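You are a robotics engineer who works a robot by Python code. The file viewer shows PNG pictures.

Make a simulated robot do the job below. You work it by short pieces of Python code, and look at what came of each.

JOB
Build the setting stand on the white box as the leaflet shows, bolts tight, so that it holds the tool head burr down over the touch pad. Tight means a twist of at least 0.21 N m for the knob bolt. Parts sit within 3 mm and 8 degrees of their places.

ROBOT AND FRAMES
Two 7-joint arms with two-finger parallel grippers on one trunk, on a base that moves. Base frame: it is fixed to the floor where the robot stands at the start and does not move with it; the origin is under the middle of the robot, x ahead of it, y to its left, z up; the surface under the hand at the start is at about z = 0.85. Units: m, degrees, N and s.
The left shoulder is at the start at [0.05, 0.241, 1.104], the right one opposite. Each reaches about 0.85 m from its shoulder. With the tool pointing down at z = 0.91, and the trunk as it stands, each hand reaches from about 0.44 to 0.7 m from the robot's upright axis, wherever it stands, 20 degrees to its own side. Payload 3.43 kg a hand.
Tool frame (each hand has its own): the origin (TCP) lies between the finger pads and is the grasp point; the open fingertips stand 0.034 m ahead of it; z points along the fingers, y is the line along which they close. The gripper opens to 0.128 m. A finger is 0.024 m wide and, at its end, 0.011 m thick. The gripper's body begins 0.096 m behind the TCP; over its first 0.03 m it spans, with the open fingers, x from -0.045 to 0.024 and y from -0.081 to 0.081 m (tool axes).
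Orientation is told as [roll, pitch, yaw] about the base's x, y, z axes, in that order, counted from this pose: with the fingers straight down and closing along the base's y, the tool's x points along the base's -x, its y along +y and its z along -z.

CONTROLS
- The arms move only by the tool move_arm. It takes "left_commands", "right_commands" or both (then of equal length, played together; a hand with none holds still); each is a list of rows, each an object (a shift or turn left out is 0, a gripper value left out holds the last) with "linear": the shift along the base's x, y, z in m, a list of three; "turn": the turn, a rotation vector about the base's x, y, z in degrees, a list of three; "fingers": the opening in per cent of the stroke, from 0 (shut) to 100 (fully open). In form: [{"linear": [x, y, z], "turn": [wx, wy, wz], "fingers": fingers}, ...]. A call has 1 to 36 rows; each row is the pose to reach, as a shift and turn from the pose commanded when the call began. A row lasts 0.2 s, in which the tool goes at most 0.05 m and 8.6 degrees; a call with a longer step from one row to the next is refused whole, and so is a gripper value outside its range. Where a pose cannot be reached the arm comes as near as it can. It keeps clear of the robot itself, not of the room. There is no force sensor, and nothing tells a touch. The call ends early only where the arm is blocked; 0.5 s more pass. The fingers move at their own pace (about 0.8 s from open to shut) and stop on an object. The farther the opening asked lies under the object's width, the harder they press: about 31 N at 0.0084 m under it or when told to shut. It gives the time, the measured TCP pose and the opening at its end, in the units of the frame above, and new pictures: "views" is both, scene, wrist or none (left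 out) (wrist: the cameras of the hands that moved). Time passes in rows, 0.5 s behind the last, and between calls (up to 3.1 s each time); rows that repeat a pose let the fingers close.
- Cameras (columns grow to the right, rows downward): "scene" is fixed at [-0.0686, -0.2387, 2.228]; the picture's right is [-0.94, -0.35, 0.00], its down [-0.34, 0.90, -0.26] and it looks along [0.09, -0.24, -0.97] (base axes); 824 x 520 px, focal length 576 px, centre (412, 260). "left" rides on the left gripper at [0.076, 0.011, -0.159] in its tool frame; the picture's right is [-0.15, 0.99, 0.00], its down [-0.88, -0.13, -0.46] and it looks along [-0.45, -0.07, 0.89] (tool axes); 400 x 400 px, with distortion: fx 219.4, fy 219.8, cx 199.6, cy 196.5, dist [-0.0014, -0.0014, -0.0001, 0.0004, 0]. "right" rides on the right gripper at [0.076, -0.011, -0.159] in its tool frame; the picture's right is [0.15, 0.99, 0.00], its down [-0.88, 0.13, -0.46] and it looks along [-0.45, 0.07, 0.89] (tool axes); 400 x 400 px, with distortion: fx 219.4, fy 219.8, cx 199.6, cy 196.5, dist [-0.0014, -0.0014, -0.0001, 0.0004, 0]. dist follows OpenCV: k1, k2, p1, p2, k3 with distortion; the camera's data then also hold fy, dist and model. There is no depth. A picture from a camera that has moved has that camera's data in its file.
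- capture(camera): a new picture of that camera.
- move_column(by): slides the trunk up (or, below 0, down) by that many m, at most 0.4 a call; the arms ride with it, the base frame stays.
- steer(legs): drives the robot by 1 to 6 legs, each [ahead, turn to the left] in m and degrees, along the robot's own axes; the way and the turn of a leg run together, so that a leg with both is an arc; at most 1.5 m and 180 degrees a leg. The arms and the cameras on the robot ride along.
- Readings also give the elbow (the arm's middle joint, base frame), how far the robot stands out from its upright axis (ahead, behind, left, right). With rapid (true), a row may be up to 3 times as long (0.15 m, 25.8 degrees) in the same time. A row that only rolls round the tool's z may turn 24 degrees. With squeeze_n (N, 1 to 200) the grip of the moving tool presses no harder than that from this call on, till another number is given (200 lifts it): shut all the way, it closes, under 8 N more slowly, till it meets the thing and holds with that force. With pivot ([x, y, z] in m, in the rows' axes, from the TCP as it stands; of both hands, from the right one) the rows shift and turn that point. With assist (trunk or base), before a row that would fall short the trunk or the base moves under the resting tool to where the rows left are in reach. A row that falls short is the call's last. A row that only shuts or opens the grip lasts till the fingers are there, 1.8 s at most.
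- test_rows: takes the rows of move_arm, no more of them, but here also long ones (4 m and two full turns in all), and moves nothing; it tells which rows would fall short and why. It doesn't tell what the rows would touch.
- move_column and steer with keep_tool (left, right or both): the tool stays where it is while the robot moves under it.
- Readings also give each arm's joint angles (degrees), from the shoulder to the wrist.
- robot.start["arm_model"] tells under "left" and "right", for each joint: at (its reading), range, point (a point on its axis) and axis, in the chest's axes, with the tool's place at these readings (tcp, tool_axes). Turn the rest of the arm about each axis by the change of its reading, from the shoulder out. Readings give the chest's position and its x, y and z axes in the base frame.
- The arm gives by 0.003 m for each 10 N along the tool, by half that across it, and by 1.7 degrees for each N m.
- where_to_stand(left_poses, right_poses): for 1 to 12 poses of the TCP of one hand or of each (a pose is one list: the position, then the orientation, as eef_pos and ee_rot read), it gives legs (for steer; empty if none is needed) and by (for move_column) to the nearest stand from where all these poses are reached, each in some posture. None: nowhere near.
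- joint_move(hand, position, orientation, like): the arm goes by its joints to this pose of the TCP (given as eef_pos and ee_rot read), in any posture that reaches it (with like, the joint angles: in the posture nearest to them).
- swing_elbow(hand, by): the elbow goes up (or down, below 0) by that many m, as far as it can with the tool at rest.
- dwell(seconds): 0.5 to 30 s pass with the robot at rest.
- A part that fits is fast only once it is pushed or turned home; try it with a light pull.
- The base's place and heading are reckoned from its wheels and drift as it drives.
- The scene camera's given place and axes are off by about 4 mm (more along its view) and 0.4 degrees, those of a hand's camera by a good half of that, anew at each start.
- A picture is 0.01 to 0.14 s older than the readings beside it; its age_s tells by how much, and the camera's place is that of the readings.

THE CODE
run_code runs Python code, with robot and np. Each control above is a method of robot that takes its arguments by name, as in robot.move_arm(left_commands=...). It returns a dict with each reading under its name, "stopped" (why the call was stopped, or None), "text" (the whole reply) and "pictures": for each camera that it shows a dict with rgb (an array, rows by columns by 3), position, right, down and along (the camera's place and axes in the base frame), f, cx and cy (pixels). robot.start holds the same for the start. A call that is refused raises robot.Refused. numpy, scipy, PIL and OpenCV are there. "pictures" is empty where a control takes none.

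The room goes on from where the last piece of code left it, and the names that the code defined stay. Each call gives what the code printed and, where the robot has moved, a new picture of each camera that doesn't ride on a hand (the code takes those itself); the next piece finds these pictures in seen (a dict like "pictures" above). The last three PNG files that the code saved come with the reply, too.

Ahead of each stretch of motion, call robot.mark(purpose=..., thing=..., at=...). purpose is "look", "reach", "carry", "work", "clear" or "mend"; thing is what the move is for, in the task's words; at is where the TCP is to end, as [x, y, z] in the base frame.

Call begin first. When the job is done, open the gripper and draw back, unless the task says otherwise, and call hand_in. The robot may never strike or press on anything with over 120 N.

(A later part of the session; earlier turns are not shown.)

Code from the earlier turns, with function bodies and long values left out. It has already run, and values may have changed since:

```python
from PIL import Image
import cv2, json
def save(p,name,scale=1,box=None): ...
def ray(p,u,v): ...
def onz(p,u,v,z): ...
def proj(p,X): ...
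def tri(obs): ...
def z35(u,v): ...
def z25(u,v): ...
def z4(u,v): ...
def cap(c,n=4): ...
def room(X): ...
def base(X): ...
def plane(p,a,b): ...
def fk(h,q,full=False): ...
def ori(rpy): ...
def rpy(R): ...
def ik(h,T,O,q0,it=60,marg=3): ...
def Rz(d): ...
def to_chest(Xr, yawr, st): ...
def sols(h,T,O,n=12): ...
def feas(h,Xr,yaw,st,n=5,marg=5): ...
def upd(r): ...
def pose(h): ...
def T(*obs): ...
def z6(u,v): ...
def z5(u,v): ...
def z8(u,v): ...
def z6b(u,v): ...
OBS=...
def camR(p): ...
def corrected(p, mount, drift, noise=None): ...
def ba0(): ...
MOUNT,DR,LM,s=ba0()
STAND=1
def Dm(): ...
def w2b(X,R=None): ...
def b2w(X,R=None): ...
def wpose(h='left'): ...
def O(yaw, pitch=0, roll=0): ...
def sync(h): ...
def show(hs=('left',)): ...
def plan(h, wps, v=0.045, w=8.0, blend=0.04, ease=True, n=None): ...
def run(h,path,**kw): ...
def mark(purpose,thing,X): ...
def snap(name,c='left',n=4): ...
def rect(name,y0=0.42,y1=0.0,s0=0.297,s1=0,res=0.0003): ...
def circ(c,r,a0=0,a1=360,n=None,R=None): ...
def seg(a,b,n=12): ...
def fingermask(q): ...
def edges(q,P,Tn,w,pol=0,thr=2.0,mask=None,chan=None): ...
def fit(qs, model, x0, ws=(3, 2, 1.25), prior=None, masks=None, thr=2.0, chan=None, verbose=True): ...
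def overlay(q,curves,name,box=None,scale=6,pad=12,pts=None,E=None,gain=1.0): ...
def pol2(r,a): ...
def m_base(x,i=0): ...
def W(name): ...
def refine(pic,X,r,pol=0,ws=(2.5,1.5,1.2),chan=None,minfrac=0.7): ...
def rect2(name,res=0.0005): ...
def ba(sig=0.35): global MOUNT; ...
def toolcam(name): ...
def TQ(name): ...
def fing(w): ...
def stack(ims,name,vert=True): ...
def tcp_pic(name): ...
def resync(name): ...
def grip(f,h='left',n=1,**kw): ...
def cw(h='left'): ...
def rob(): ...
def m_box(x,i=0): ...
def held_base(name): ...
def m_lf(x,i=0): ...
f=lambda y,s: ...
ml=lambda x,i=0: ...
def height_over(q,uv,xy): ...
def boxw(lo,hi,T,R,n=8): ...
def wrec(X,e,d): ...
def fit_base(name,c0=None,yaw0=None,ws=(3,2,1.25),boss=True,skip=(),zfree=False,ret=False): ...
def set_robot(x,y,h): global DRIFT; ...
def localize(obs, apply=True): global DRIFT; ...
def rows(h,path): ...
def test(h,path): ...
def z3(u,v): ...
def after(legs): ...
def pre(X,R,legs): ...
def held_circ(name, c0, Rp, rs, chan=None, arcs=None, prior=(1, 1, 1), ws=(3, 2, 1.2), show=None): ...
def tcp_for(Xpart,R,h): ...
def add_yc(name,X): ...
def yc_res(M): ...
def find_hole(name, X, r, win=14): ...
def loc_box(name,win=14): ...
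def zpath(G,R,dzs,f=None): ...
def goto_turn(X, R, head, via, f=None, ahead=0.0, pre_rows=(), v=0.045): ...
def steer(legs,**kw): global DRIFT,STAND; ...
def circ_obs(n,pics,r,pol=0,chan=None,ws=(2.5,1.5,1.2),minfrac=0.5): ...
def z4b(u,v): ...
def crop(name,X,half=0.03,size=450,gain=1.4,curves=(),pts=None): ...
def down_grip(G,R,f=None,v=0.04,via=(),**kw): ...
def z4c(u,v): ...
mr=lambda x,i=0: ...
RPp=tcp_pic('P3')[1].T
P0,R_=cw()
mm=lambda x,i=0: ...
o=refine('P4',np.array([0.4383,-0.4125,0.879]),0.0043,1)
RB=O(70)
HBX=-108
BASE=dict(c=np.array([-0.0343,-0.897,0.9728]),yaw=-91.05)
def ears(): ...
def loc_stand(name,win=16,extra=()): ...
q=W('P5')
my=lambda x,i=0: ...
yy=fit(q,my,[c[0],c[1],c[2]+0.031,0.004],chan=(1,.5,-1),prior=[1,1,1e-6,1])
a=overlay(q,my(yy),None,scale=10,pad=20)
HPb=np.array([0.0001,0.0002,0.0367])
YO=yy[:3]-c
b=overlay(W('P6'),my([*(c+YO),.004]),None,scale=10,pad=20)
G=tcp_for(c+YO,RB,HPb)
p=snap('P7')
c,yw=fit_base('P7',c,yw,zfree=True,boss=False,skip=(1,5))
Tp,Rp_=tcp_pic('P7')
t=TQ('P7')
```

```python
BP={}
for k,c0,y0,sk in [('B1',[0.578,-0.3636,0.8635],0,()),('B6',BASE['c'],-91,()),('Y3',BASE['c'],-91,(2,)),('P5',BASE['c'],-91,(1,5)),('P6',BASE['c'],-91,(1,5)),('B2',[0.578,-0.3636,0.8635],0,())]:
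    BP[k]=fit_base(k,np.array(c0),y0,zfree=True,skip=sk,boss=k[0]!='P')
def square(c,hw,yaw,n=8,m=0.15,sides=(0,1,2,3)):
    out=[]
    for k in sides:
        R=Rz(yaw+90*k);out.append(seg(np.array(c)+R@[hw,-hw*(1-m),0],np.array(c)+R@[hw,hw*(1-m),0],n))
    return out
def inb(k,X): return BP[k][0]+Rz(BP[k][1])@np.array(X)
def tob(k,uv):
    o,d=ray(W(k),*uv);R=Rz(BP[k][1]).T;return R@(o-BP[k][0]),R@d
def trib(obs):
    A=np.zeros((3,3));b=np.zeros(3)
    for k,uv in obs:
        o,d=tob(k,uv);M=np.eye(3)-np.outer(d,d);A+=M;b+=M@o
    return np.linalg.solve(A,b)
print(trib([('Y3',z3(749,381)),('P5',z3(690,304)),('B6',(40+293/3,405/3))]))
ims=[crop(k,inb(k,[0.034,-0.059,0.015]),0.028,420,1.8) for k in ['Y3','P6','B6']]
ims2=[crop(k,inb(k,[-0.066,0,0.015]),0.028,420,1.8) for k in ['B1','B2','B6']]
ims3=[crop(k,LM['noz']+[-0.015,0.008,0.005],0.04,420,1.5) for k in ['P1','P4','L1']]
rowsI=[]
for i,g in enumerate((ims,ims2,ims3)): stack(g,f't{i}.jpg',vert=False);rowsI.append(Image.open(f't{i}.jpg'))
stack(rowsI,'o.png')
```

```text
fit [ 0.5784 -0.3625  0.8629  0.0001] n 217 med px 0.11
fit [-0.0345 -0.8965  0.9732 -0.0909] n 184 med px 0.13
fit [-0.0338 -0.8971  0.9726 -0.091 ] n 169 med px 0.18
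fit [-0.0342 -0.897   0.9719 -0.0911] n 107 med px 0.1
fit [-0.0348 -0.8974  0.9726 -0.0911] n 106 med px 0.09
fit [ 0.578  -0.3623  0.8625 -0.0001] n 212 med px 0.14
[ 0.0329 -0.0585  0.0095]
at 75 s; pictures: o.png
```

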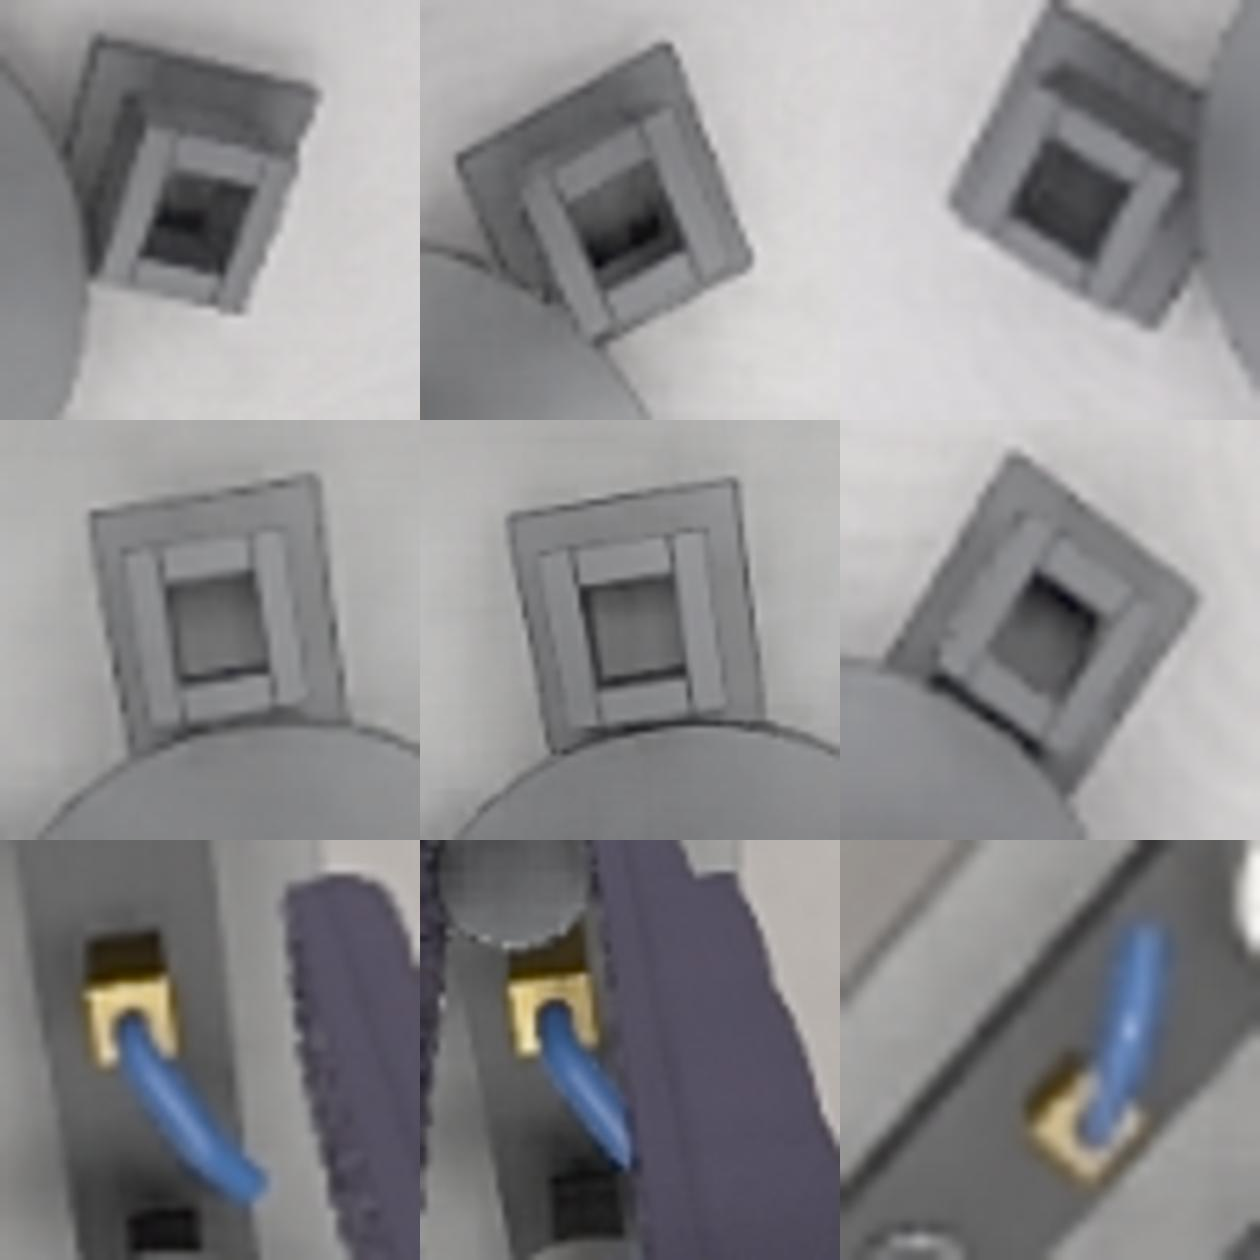

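```python
SOCK={}
for n,c0,ks in [('noz',[0.033,-0.0578,0.010],['Y3','P5','P6','B6']),('dial',[-0.066,0,0.010],['B1','B2','B6'])]:
    m=lambda x,i:[cc+(1,) for cc in square(inb(ks[i],x[:3]),x[3],BP[ks[i]][1])]
    x=fit([W(k) for k in ks],m,c0+[0.0065],ws=(2,1.5,1.2));SOCK[n]=x
    stack([crop(k,inb(k,x[:3]),0.02,330,1.8,curves=m(x,i)) for i,k in enumerate(ks)],f'{n}.png',vert=False)
print('hose tip',tri([(W('P1'),*z3(655,595)),(W('L1'),*z6b(443,249)),(W('R0'),*z5(778,421))]))
print('hose mid',tri([(W('P1'),*z3(627,566)),(W('L1'),*z6b(435,298)),(W('R0'),*z5(732,434))]))
ks=['P1','P4','P3','L1']
m=lambda x,i:square(x[:3],x[3],x[4]*1000,sides=(0,2,3))
xn=fit([W(k) for k in ks],m,list(LM['noz'])+[0.008,0],ws=(2,1.5,1.2),chan=(1,.5,-1))
print('dial tip',tri([(W('B1'),*z4b(920,272)),(W('L1'),*z6b(643,330)),(W('L0'),*z6(200,458))]))
```

```text
fit [ 0.032  -0.0581  0.0119  0.0066] n 128 med px 0.09
fit [-0.0659  0.      0.0112  0.0067] n 95 med px 0.11
hose tip (array([ 0.4185, -0.3279,  0.9197]), [0.00024854810168853316, 0.0005424264717073042, 0.0007897598863657431])
hose mid (array([ 0.4318, -0.3441,  0.913 ]), [0.00024996074629694864, 0.0008127441459042541, 0.0006611473041867058])
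fit [ 0.4377 -0.3632  0.909   0.0076  0.0003] n 96 med px 0.18
dial tip (array([ 0.4977, -0.2979,  0.9292]), [0.0004335308651484884, 0.0017393288486898459, 0.0013530805459958883])
at 75 s; pictures: noz.png, dial.png
```

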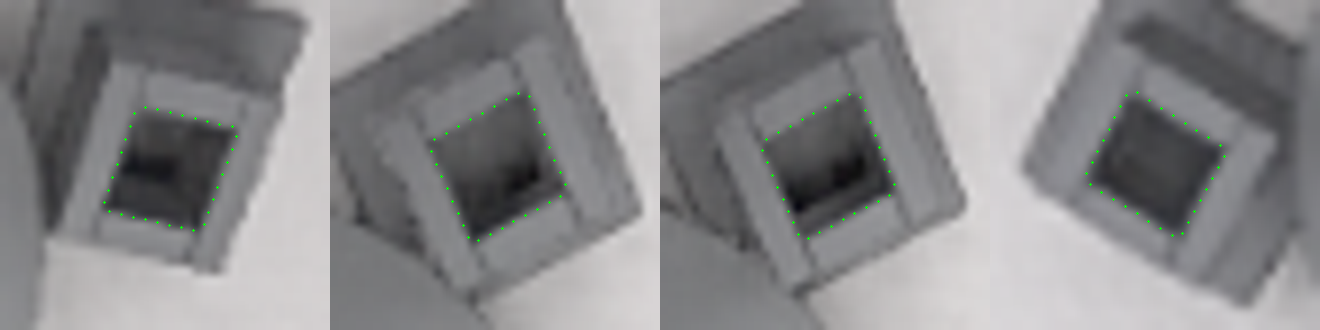

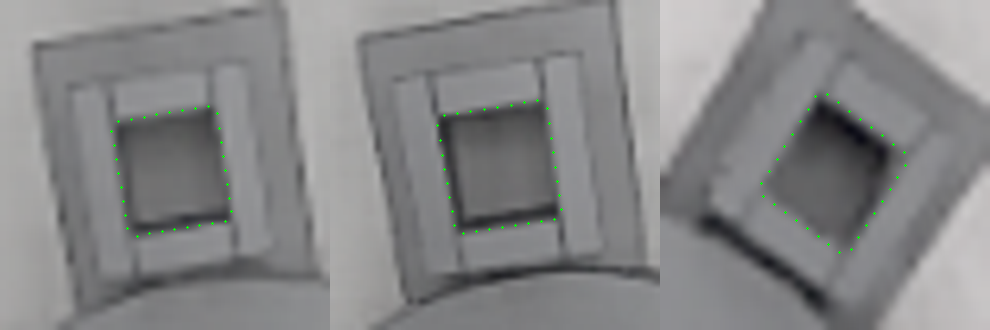

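```python
mark('clear','touch pad',G+[0,0,0.05])
pre_=zpath(G,RB,[-0.001])+zpath(G,RB,[-0.001],28)
RN=O(90,12);NZ=np.array([0.4377,-0.3632,0.909]);GN=NZ+[0,-0.002,-0.017]-RN[:,2]*0.034
run('left',pre_);mark('reach','coolant nozzle',GN)
goto_turn(GN+[0,0,0.15],RN,-56,[(G+[0,0,0.04],RB)])
show();p=snap('N1');save(p,'l.png',3,(0,0,400,260))
```

```text
left hand would fall short: row 9, 10 (row 9: joint 6 at its end (1 is at the shoulder); short by 0.026 m and 3.0 degrees; another posture of the arm reaches the last pose; with assist the robot looks for a place from which the rows are in reach)
stopped None t 76.2 robot [-0.1094, -0.4059, -118.2] chest z 1.2105
left w [-0.0349 -0.8975  1.0389] rpy [-0.1  0.2 70.2] open 0.0356 q [110.4, 35.5, -104.9, 99.6, -74.3, 84.7, 59.5] elbow [ 0.256 -0.821  1.298] cmd-meas mm [ 0.2 -0.1  0.4]
at 76 s; pictures: scene, l.png
```

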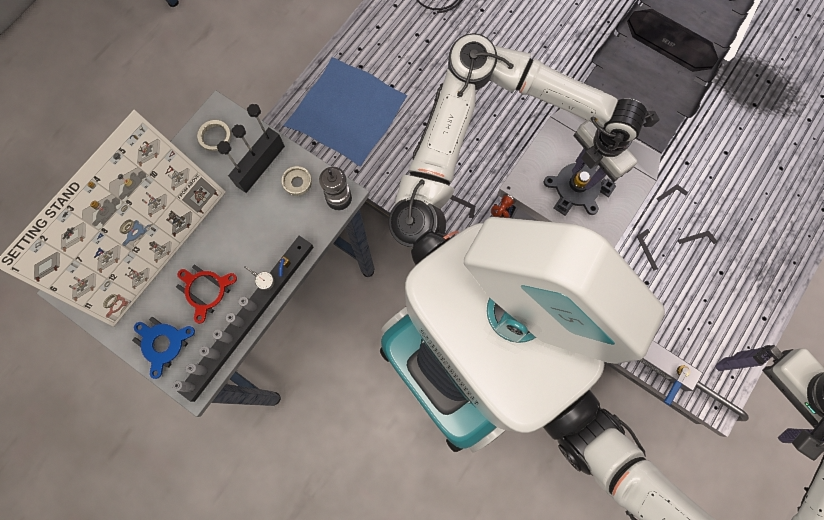

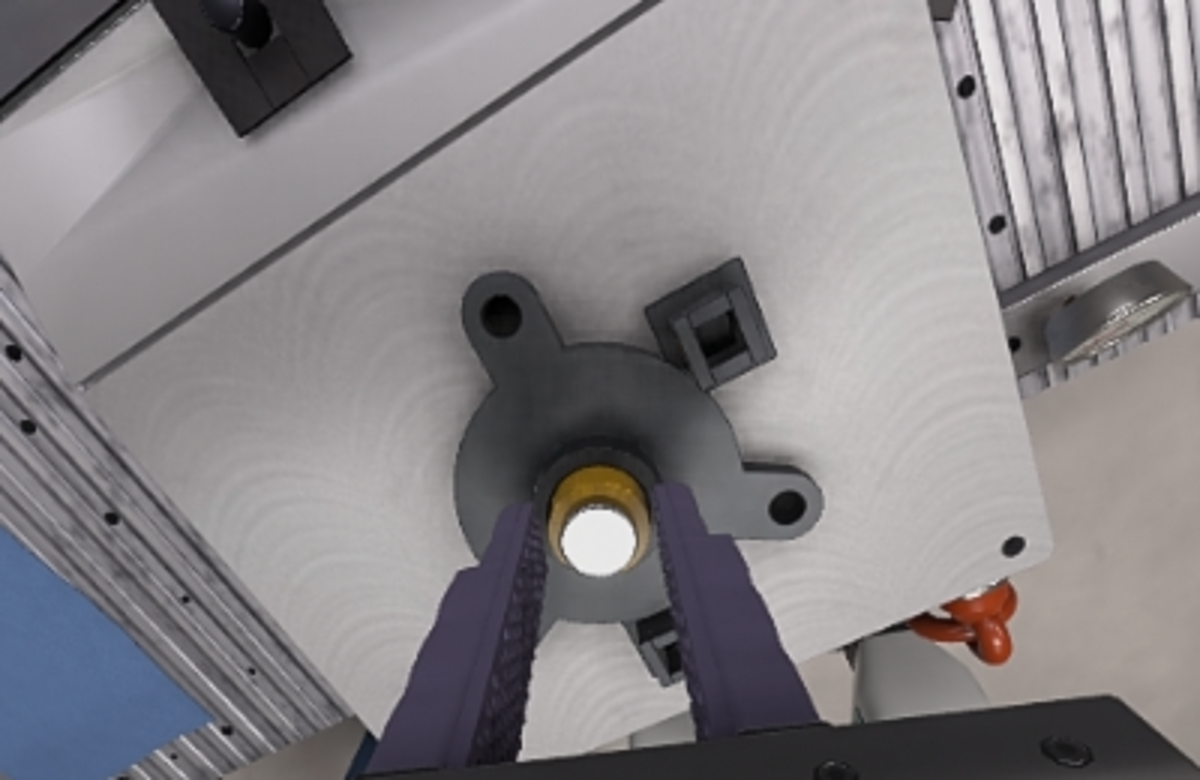

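```python
ok=goto_turn(GN*[1,1,0]+[0,0,1.073],O(90),-56,[(G+[0,0,0.035],RB)])
show();p=snap('N1');save(p,'l.png',3,(0,0,400,260))
```

```text
every row is in reach
reckoned [ -0.043  -0.414 -58.016] taken [ -0.035  -0.412 -56.   ] t 81.5
stopped None t 81.5 robot [-0.118, -0.4065, -68.1] chest z 1.213
left w [ 0.4441 -0.3666  1.0723] rpy [ 0.1  0.2 90.5] open 0.0356 q [122.5, 106.6, -93.5, 135.4, -75.7, 115.5, -1.4] elbow [ 0.417 -0.099  1.172] cmd-meas mm [0. 0. 0.]
at 82 s; pictures: scene, l.png
```

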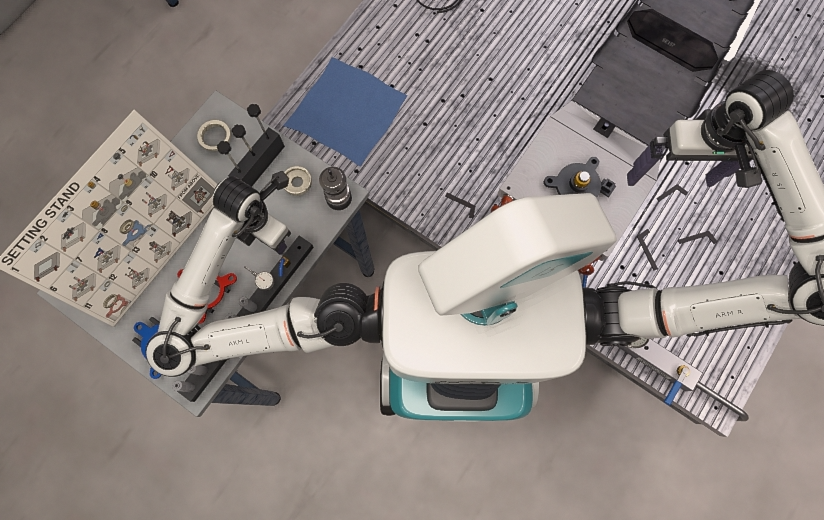

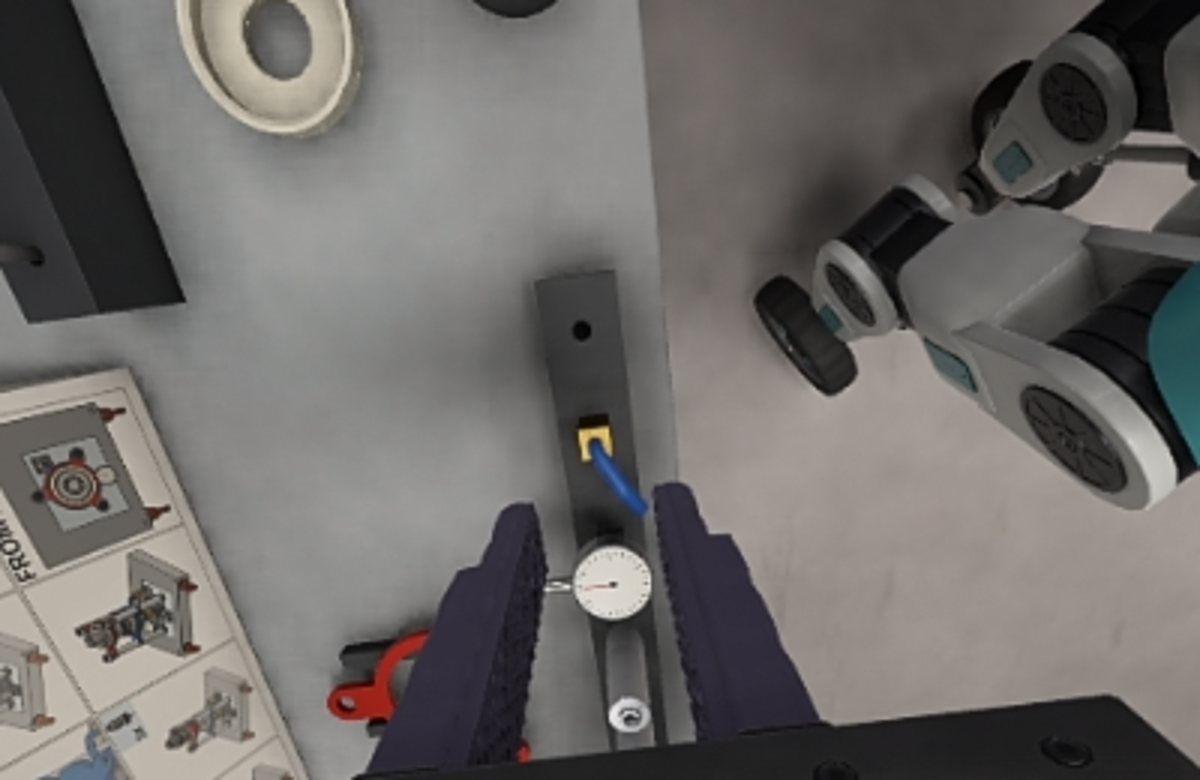

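```python
def after(legs):
    x,y,h=rob();h=np.radians(h);x+=0.009*np.cos(h);y+=0.009*np.sin(h)
    for d,t in legs:
        t=np.radians(t);c=d*np.sinc(t/2/np.pi);x+=c*np.cos(h+t/2);y+=c*np.sin(h+t/2);h+=t
    return np.array([x-0.009*np.cos(h),y-0.009*np.sin(h),np.degrees(h)])
LM['padhole']=np.array([0.4383,-0.4125,0.879])
localize([('N1',LM['hole1'],z3(36,256)),('N1',LM['leafA'],z3(129,368)),('N1',LM['dial'],z3(612,583)),('N1',LM['padhole'],z3(582,330)),('N1',LM['redC'],z3(347,703))])
OBS['hole1']['N1']=z3(36,256);OBS['leafA']['N1']=z3(129,368)
circ_obs('dial',['N1'],0.02,-1);circ_obs('padhole',['N1','P4'],0.0045,1);circ_obs('redC',['N1'],0.006,1,chan=(1,-1,0));OBS['sp1']['N1']=z3(629,716)
ba();DRIFT=DR[STAND].copy();print(LM['padhole'],LM['sp1'])
m=lambda x,i:square([x[0],x[1],0.909],x[2],x[3]*1000,sides=(0,2,3))
xn=fit(W('N1'),m,[0.4377,-0.3632,0.0077,0],ws=(2,1.5,1.2),chan=(1,.5,-1))
resync('N1');NZ=np.array([xn[0],xn[1],0.909]);GN=NZ+[0,-0.002,-0.017]-RN[:,2]*0.034
down_grip(GN,RN,via=[(GN+[0,0,0.06],RN)]);show()
p=snap('N2');Tp,Rp_=tcp_pic('N2');print(Tp,GN,rpy(Rp_));save(p,'l.png',8,(150,130,250,250))
```

```text
localized [ -0.035  -0.412 -56.   ] -> [ -0.042  -0.415 -55.871] res [-0.4 -0.7  0.   0.5  0.4  0.1  0.   0.2  0.1  0.3]
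dial N1 (array([-0. ,  0.3]), np.float64(19.9)) | 
padhole N1 (array([-0. ,  0.1]), np.float64(4.6)) | padhole P4 (array([ 0.5, -0.9]), np.float64(4.7)) | 
redC N1 (array([-0.2,  0.2]), np.float64(5.4)) | 
rms 0.44539616301922147 left [-0.0727 -1.0886 -0.5706 -0.7248  0.4546 -0.7541] sd [0.2935 0.9111 0.7355 1.4953 1.1982 1.4127]
[ 0.4382 -0.413   0.8775] [ 0.4382 -0.2328  0.9583]
fit [ 0.438  -0.3633  0.0077  0.0007] n 24 med px 0.1
every row is in reach
stopped None t 83.8 robot [-0.118, -0.4065, -68.1] chest z 1.2136
left w [ 0.439  -0.3723  0.9226] rpy [  0.  -12.1  89.7] open 0.015 q [95.8, 97.9, -109.1, 134.2, -99.6, 93.1, 2.5] elbow [ 0.432 -0.126  1.205] cmd-meas mm [-1.  -0.1  2.7]
[ 0.44   -0.3711  0.9243] [ 0.438  -0.3724  0.9253] [ -0.0477 -12.2001  89.7619]
at 84 s; pictures: scene, l.png
```

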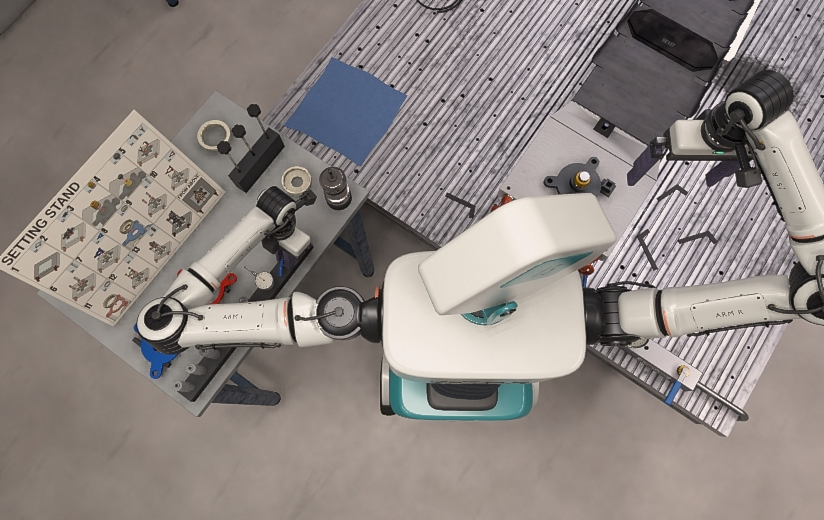

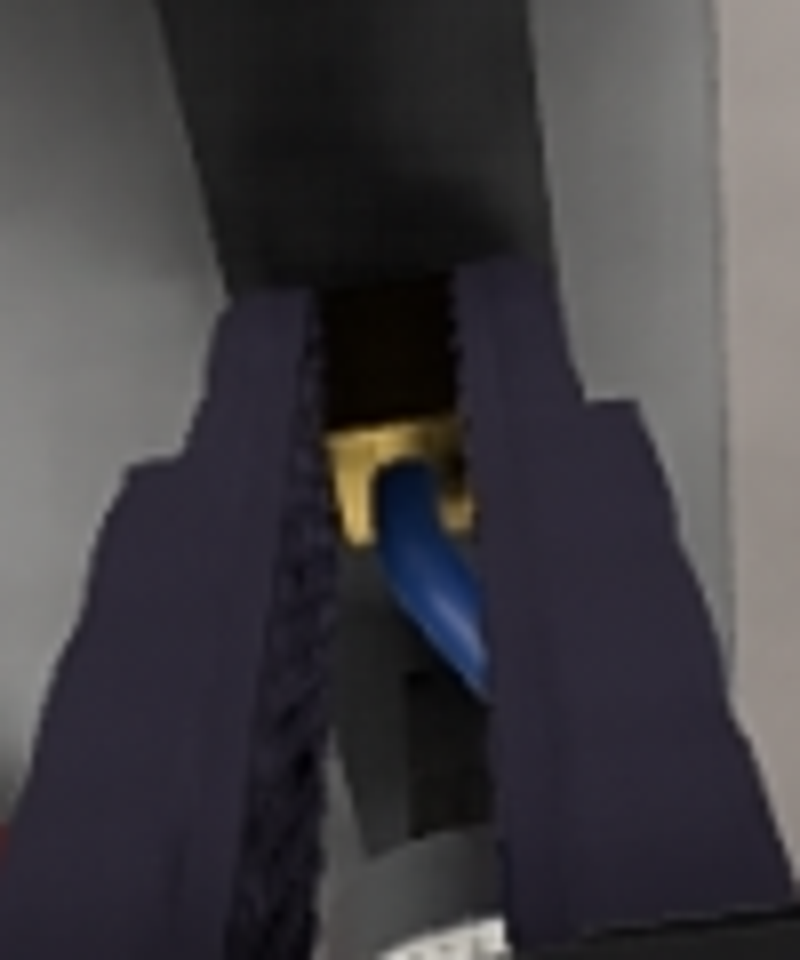

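```python
P0,R_=cw();mark('carry','coolant nozzle',BASE['c']+[-0.065,-0.03,0.057])
run('left',plan('left',[(P0+[0,0,0.06],R_)],v=0.025));show();p=snap('N3')
stack([overlay(W(k),[],None,box=(165,115,235,215),scale=9,gain=2.2) for k in ('N2','N3')],'o.png',vert=False)
```

```text
stopped None t 84.9 robot [-0.118, -0.4065, -68.1] chest z 1.2136
left w [ 0.4386 -0.3715  0.9846] rpy [ -0.1 -12.1  89.7] open 0.0149 q [100.4, 99.1, -99.3, 135.7, -90.2, 104.0, 2.1] elbow [ 0.429 -0.121  1.207] cmd-meas mm [-0.6 -0.9  0.7]
at 85 s; pictures: scene, o.png
```

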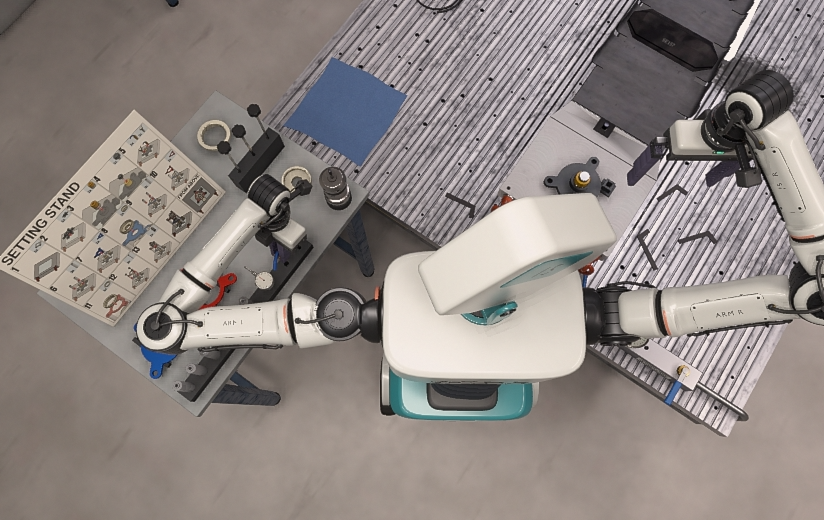

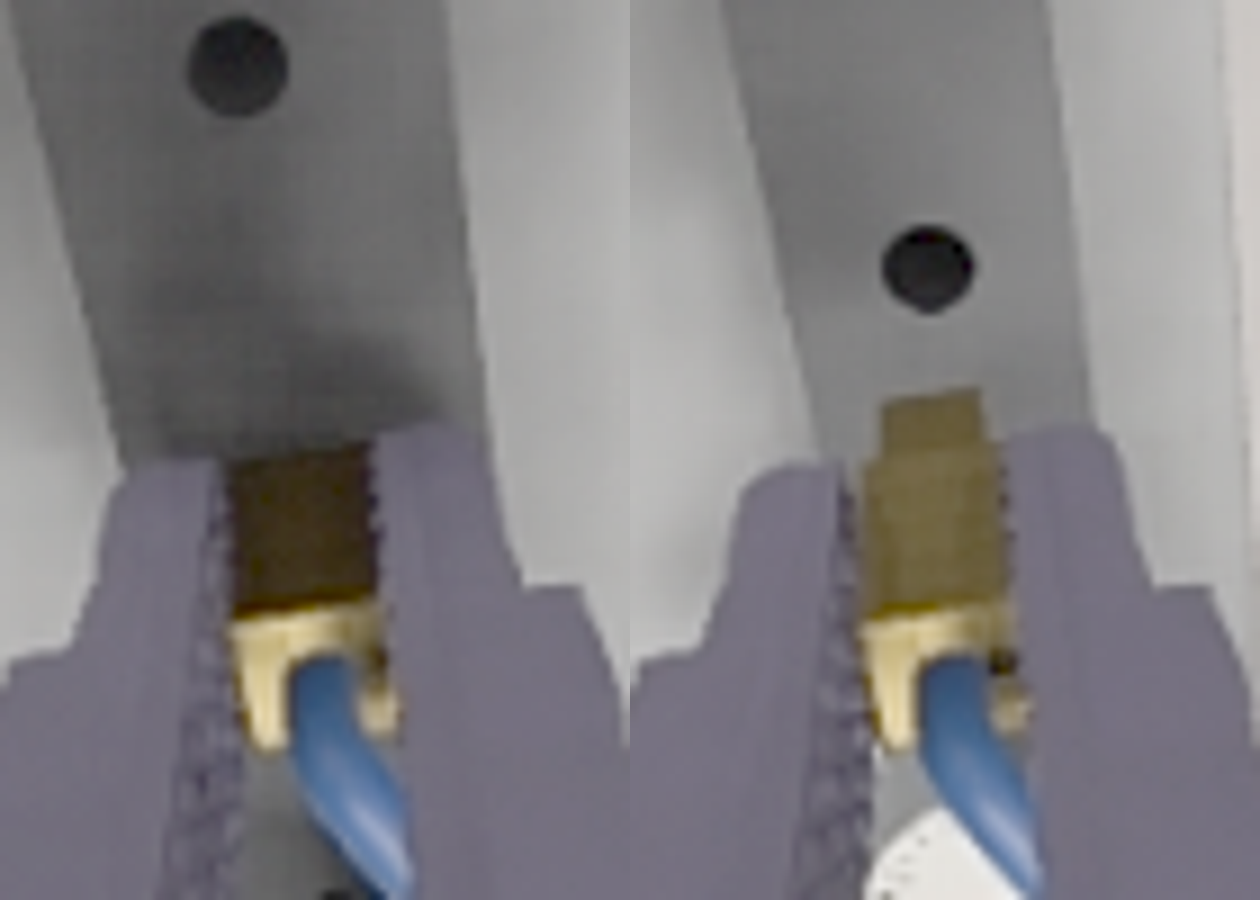

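```python
circ_obs('padhole',['N2'],0.0046,1)
q=W('N1');o=onz(q,*OBS['padhole']['N1'],0.879);print('N1 nozzle - padhole',NZ-o)
q=W('N2');Tp,Rp_=tcp_pic('N2');RPn=Rp_.T
mr=lambda x,i=0:[seg((x[1]+s*.02+x[2]*-.02,-0.43,x[0]),(x[1]+s*.02+x[2]*.025,-0.385,x[0]),25) for s in (-1,1)]
xr=fit(q,mr,[0.879,0.439,0],masks=[fingermask(q)],thr=1)
for zr in (xr[0],0.878,0.879):
    h=onz(q,*OBS['padhole']['N2'],zr);ax=h+(NZ-o)*[1,1,0];print(zr,'axis at rack top, tool',Rp_.T@(ax-Tp)*1e3,ax)
zr=xr[0];h=onz(q,*OBS['padhole']['N2'],zr);ax=h+(NZ-o)*[1,1,0]
mn=lambda x,i=0:[seg((x[0]-.006,x[1]-.008,x[2]),(x[0]+.006,x[1]-.008,x[2])),seg((x[0]-.005,x[1]-.008,zr+x[3]),(x[0]+.005,x[1]-.008,zr+x[3]))]
x2=fit(q,mn,[ax[0],ax[1],0.909,0],prior=[1e-6,1e-6,1,1],thr=0.7);print('top above rack',x2[2]-zr,'foot above rack',x2[3])
HN=Rp_.T@(ax-Tp);HN[1]=0
t=TQ('N3');f=lambda a,b,c:HN+RPn@[a,b,c]
mp=lambda x,i=0:[seg(f(x[0]-.004,-x[1],x[2]),f(x[0]+.004,-x[1],x[2]),8)]+[seg(f(x[0]+s*x[1],-x[1],x[2]+.002),f(x[0]+s*x[1],-x[1],-.006),8) for s in (-1,1)]+[seg(f(-.006,-.008,x[3]),f(.006,-.008,x[3]))]
x3=fit(t,mp,[0,0.006,-0.018,0.03],ws=(2,1.2));overlay(t,mp(x3),'o.png',scale=12,pad=8,gain=2)
o3=refine('N3',np.array([0.438,-0.3633,0.879]),0.0065,1);T3,R3=tcp_pic('N3');print('rack hole r',o3[1],'offset from axis',(onz(W('N3'),*o3[0],(T3+R3@HN)[2]-0.060)-(T3+R3@HN))*1e3)
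```

```text
padhole N2 (array([-1.4,  2.3]), np.float64(4.9)) | 
N1 nozzle - padhole [-0.0002  0.0498  0.03  ]
fit [ 0.8793  0.4396 -0.0008] n 50 med px 0.1
0.8793406782216598 axis at rack top, tool [ 0.8035  0.7252 45.8225] [ 0.4393 -0.3622  0.8793]
0.878 axis at rack top, tool [ 0.5996  0.6447 47.2383] [ 0.4394 -0.3617  0.878 ]
0.879 axis at rack top, tool [ 0.7517  0.7048 46.1823] [ 0.4393 -0.362   0.879 ]
fit [ 0.4393 -0.3622  0.9096  0.0006] n 28 med px 0.13
top above rack 0.03021954543138372 foot above rack 0.0006016945127809339
fit [-0.0002  0.0058 -0.0157  0.0303] n 36 med px 0.07
rack hole r 0.006297716730073464 offset from axis [  0.0484   0.3803 -60.    ]
at 85 s; pictures: o.png
```

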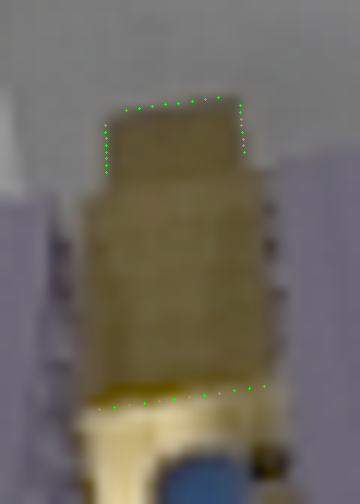

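```python
def sock(n,c=None,yw=None): 
    c=BASE['c'] if c is None else c;yw=BASE['yaw'] if yw is None else yw
    return c+Rz(yw)@SOCK[n][:3]
def Rplace(RPart,yaw): return Rz(yaw)@RPart.T     # tool orientation that gives the part this yaw, upright
RPn=Rz(-0)@RPn; e=rpy(Rp_);RPn=O(90,-e[1]).T
RB=Rplace(RPn,BASE['yaw']);print(rpy(RB))
P0,R_=cw()
goto_turn(tcp_for(sock('noz')+[0,0,0.063],RB,HN),RB,-110,[(P0+[-0.03,-0.07,0.10],O(82,4))])
show();p=snap('N4');save(p,'l.png',3,(0,0,400,260))
```

```text
[  0.     -12.2001  -1.05  ]
every row is in reach
reckoned [  -0.034   -0.415 -108.547] taken [  -0.034   -0.416 -110.   ] t 90.7
stopped None t 90.7 robot [-0.1097, -0.4062, -120.9] chest z 1.2136
left w [-0.1116 -0.924   1.093 ] rpy [  0.1 -12.3  -1.6] open 0.0149 q [109.2, 14.1, -99.7, 72.5, -74.0, 103.1, -14.8] elbow [ 0.129 -0.834  1.311] cmd-meas mm [0. 0. 0.]
at 91 s; pictures: scene, l.png
```

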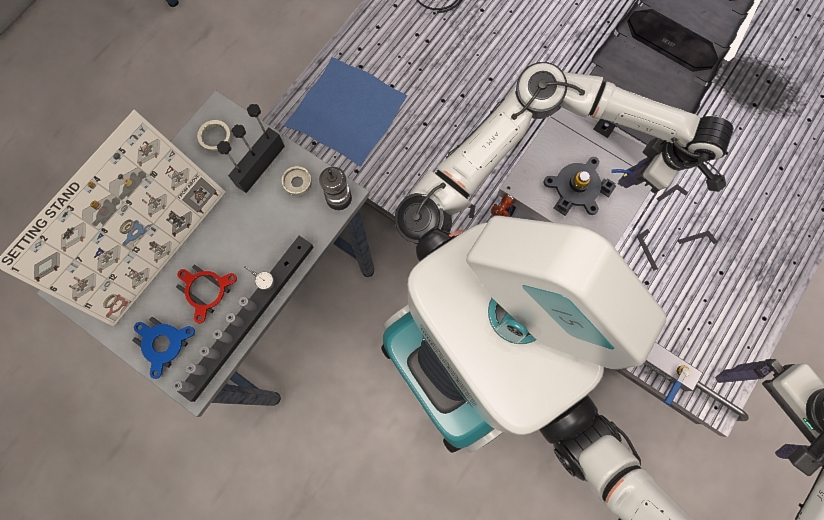

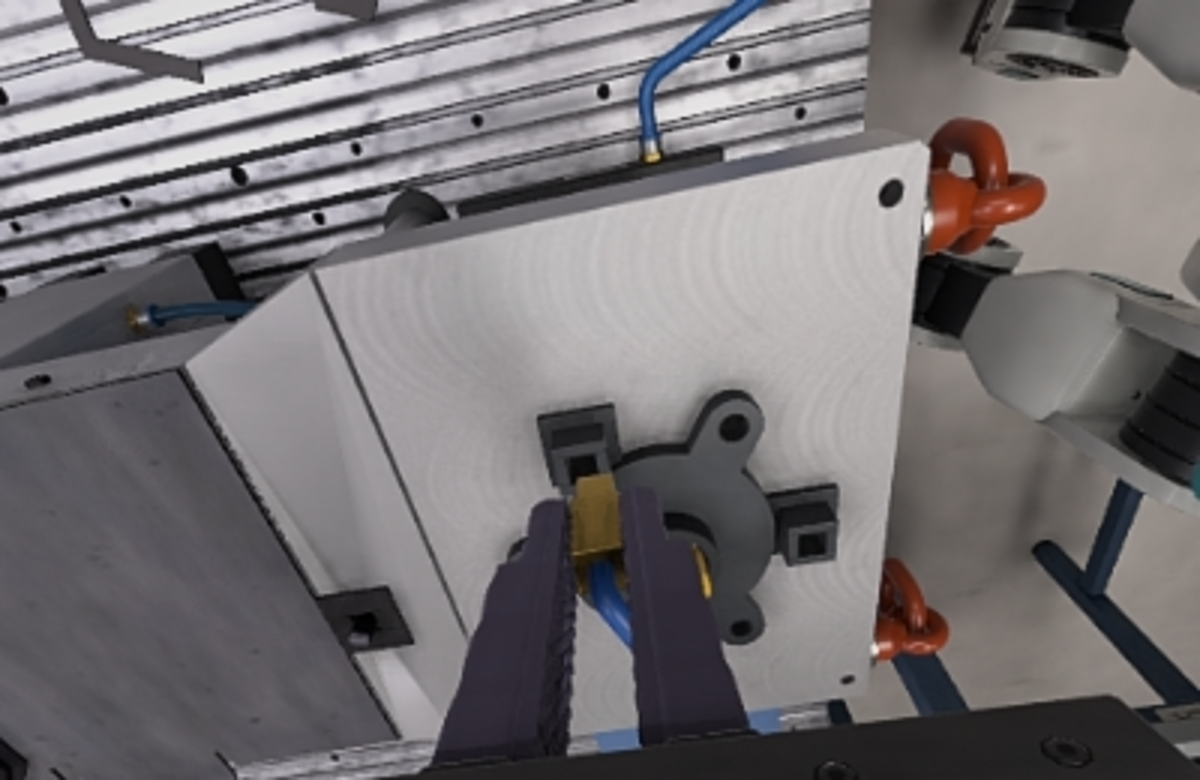

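```python
HOLESEP=np.linalg.norm(LM['boxL']-LM['boxR']);print(HOLESEP,BASE['c'][2]-(LM['boxL'][2]+LM['boxR'][2])/2)
def fit_stand(name,c0=None,yaw0=None,holes=(0,1,2),rims=(0,1,2),socks=(),ws=(3,2,1.25),extra=None,zprior=0.002,maskpoly=None):
    q=W(name);c0=BASE['c'] if c0 is None else c0;yaw0=BASE['yaw'] if yaw0 is None else yaw0
    bh=[find_hole(name,LM[n],0.0043,6) for n in ('boxL','boxR')]
    if all(bh):
        zz=0.9594
        for _ in range(3): zz+=(np.linalg.norm(onz(q,*bh[0],zz)-onz(q,*bh[1],zz))/HOLESEP-1)*(q['position'][2]-zz)
        c0=np.array([c0[0],c0[1],zz+0.0134]);zprior=0.0002;print('z by box holes',round(c0[2],4),end=' ')
    def m(x,i=0):
        c=np.array(x[:3]);yw=x[3]*1000;out=[circ(c+pol2(.068,yw+120*k),.0064,n=32)+(1,) for k in holes]
        out+=[circ(c+pol2(.068,yw+120*k),.0129,yw+120*k-85,yw+120*k+85,n=20) for k in rims]
        for n in socks: out+=[s+(1,) for s in square(sock(n,c,yw),0.00665,yw)]
        return out+(extra(c,yw) if extra else [])
    mk=fingermask(q)
    if maskpoly is not None: mk=mk|(cv2.fillPoly(np.zeros((400,400),np.uint8),[np.int32(maskpoly)],1)>0)
    x=fit(q,m,list(c0)+[yaw0/1000],ws=ws,masks=[mk],prior=[1,1,zprior,1]);fit_stand.curves=m(x);return x[:3],x[3]*1000
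loc_stand('N4')
c,yw=fit_stand('N4',holes=(1,2),rims=(1,2),socks=('dial',))
a=overlay(W('N4'),fit_stand.curves+square(sock('noz',c,yw),0.00665,yw),None,scale=7,pad=8,gain=1.6)
t=TQ('N4');x4=fit(t,mp,x3,ws=(2,1.2),prior=[1,1e-6,1,1])
resync('N4');RB=Rplace(RPn,yw);G=tcp_for(sock('noz',c,yw),RB,HN)
run('left',plan('left',[(G+[0,0,0.020],RB)],v=0.016));p=snap('N5')
c,yw=fit_stand('N5',c,yw,holes=(1,2),rims=(1,2),socks=('dial',));Tp,Rp_=tcp_pic('N5');print('foot - socket mm',(Tp+Rp_@HN-sock('noz',c,yw))*1e3,rpy(Rp_),yw)
b=overlay(W('N5'),fit_stand.curves+square(sock('noz',c,yw),0.00665,yw),None,scale=7,pad=8,gain=1.6);stack([a,b],'o.png',vert=False)
```

```text
0.26208677773180405 0.013454802638879326
2 marks localized [  -0.034   -0.416 -110.   ] -> [  -0.035   -0.414 -110.73 ] res [-0.2  0.2  0.2 -0.4]
z by box holes 0.9733 fit [-0.0342 -0.8975  0.9733 -0.0913] n 138 med px 0.17
fit [-0.0004  0.0058 -0.0163  0.0312] n 40 med px 0.2
fit [-0.0331 -0.8972  0.9739 -0.0911] n 140 med px 0.17
foot - socket mm [-0.9305  0.3732 20.5633] [ -0.0431 -12.3204  -1.1278] -91.10089817676491
at 92 s; pictures: scene, o.png
```

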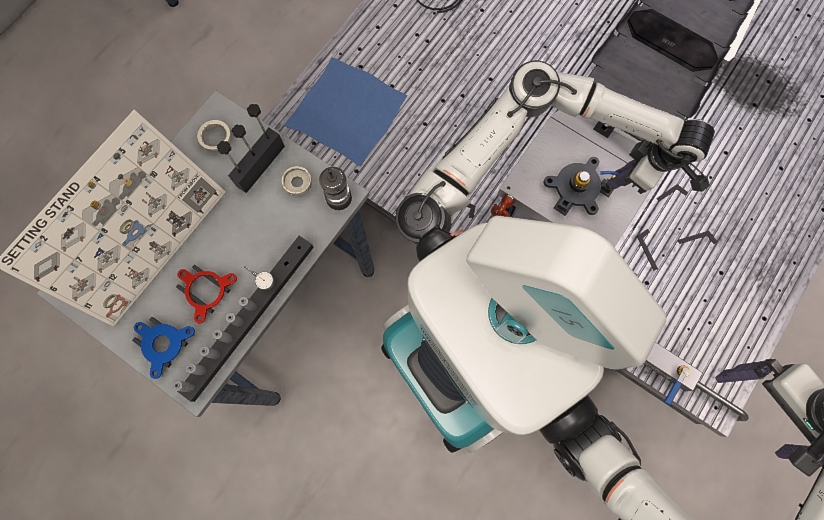

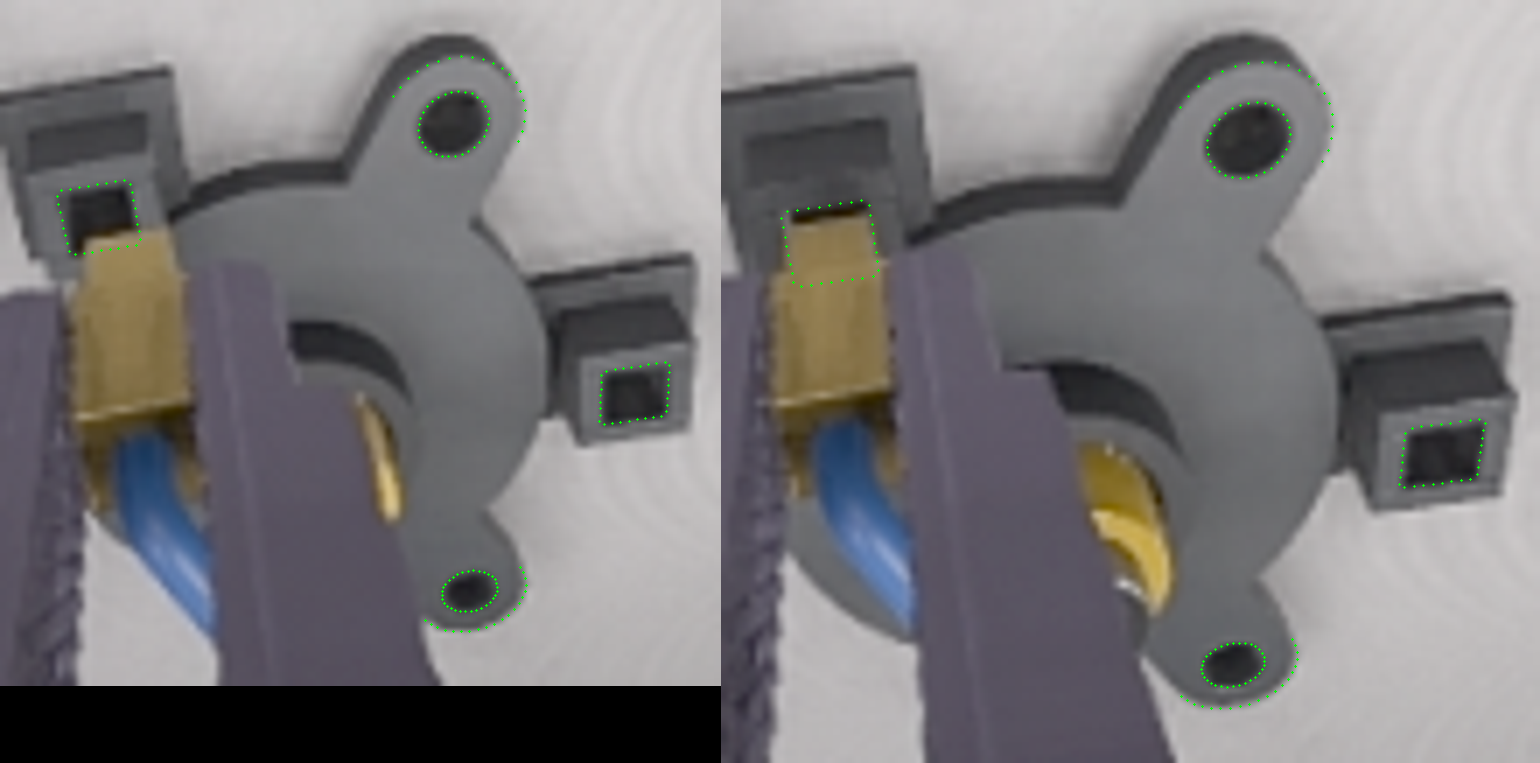

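```python
resync('N5');RB=Rplace(RPn,yw);G=tcp_for(sock('noz',c,yw),RB,HN);mark('work','coolant nozzle',G)
run('left',zpath(G,RB,[0.019,0.016,0.012,0.006,0.0,-0.004]));show()
p=snap('N6');c,yw=fit_stand('N6',c,yw,holes=(1,2),rims=(1,2),socks=('dial',));Tp,Rp_=tcp_pic('N6');print('foot - socket mm',(Tp+Rp_@HN-sock('noz',c,yw))*1e3,rpy(Rp_),yw,'cmd-tcp',(cw()[0]-Tp)*1e3)
overlay(W('N6'),fit_stand.curves+square(sock('noz',c,yw),0.00665,yw),'o.png',scale=7,pad=12,gain=1.6)
```

```text
stopped None t 93.5 robot [-0.1097, -0.4062, -121.0] chest z 1.2134
left w [-0.1027 -0.9288  1.0295] rpy [ -0.1 -12.2  -1.1] open 0.0149 q [103.7, 17.8, -102.5, 77.1, -78.2, 97.0, -13.0] elbow [ 0.138 -0.848  1.278] cmd-meas mm [ 2.   1.  -2.7]
fit [-0.0332 -0.8972  0.9747 -0.091 ] n 140 med px 0.19
foot - socket mm [-0.3109  0.1455 -0.0648] [ -0.1031 -12.2167  -1.1154] -91.04434871653292 cmd-tcp [ 0.3571 -0.238  -4.6604]
at 94 s; pictures: scene, o.png
```

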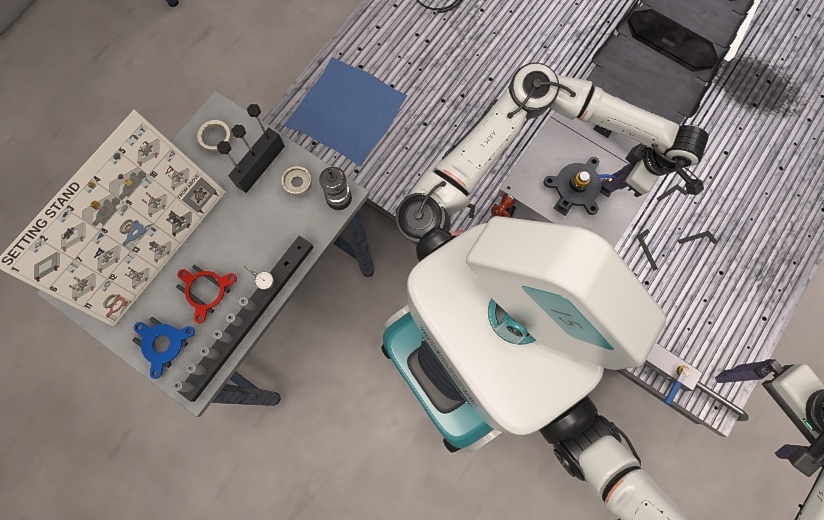

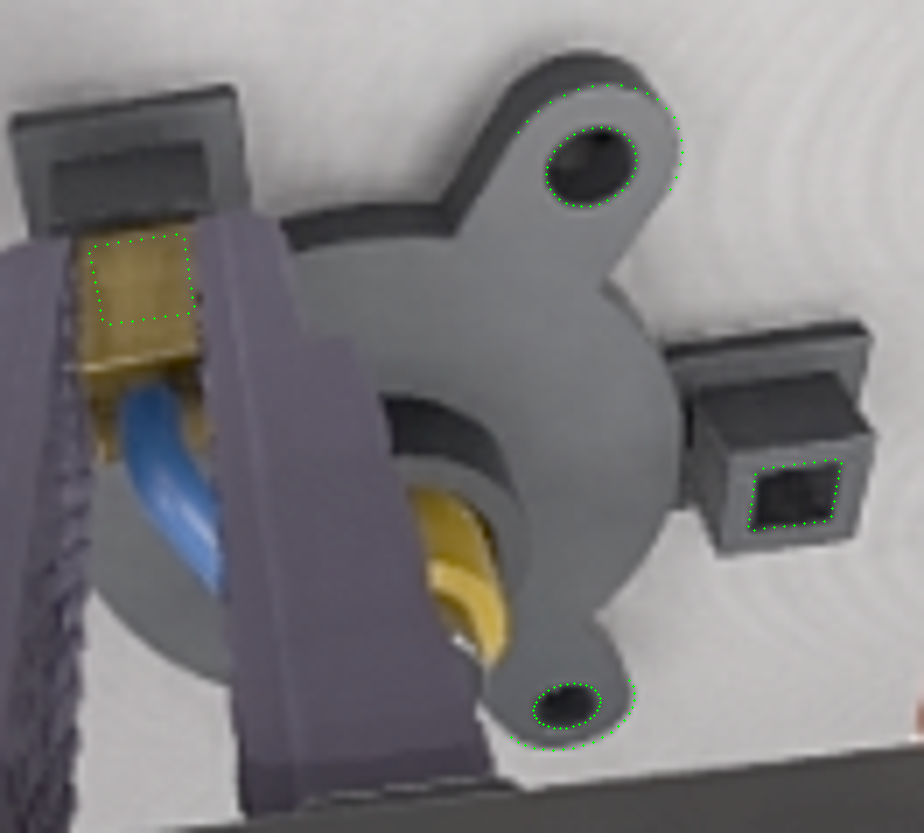

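```python
mark('clear','coolant nozzle',G-RB[:,2]*0.06)
run('left',zpath(G,RB,[-0.001])+zpath(G,RB,[-0.001],24))
DL=LM['dial'].copy();RD=O(135);GD=DL+[0,0,-0.013+0.034];mark('reach','dial gauge',GD)
ok=goto_turn(GD*[1,1,0]+[0,0,1.08],RD,-42,[(G-RB[:,2]*0.06,RB)],f=43)
show();p=snap('D1');save(p,'l.png',3,(0,0,400,260))
```

```text
every row is in reach
reckoned [ -0.033  -0.413 -43.83 ] taken [ -0.045  -0.416 -42.   ] t 100.3
stopped None t 100.3 robot [-0.1079, -0.4062, -54.0] chest z 1.2122
left w [ 0.4346 -0.2968  1.0785] rpy [  0.    0.3 135.3] open 0.0549 q [120.5, 96.8, -96.0, 128.0, -77.3, 110.9, 31.1] elbow [ 0.346 -0.032  1.201] cmd-meas mm [0. 0. 0.]
at 100 s; pictures: scene, l.png
```

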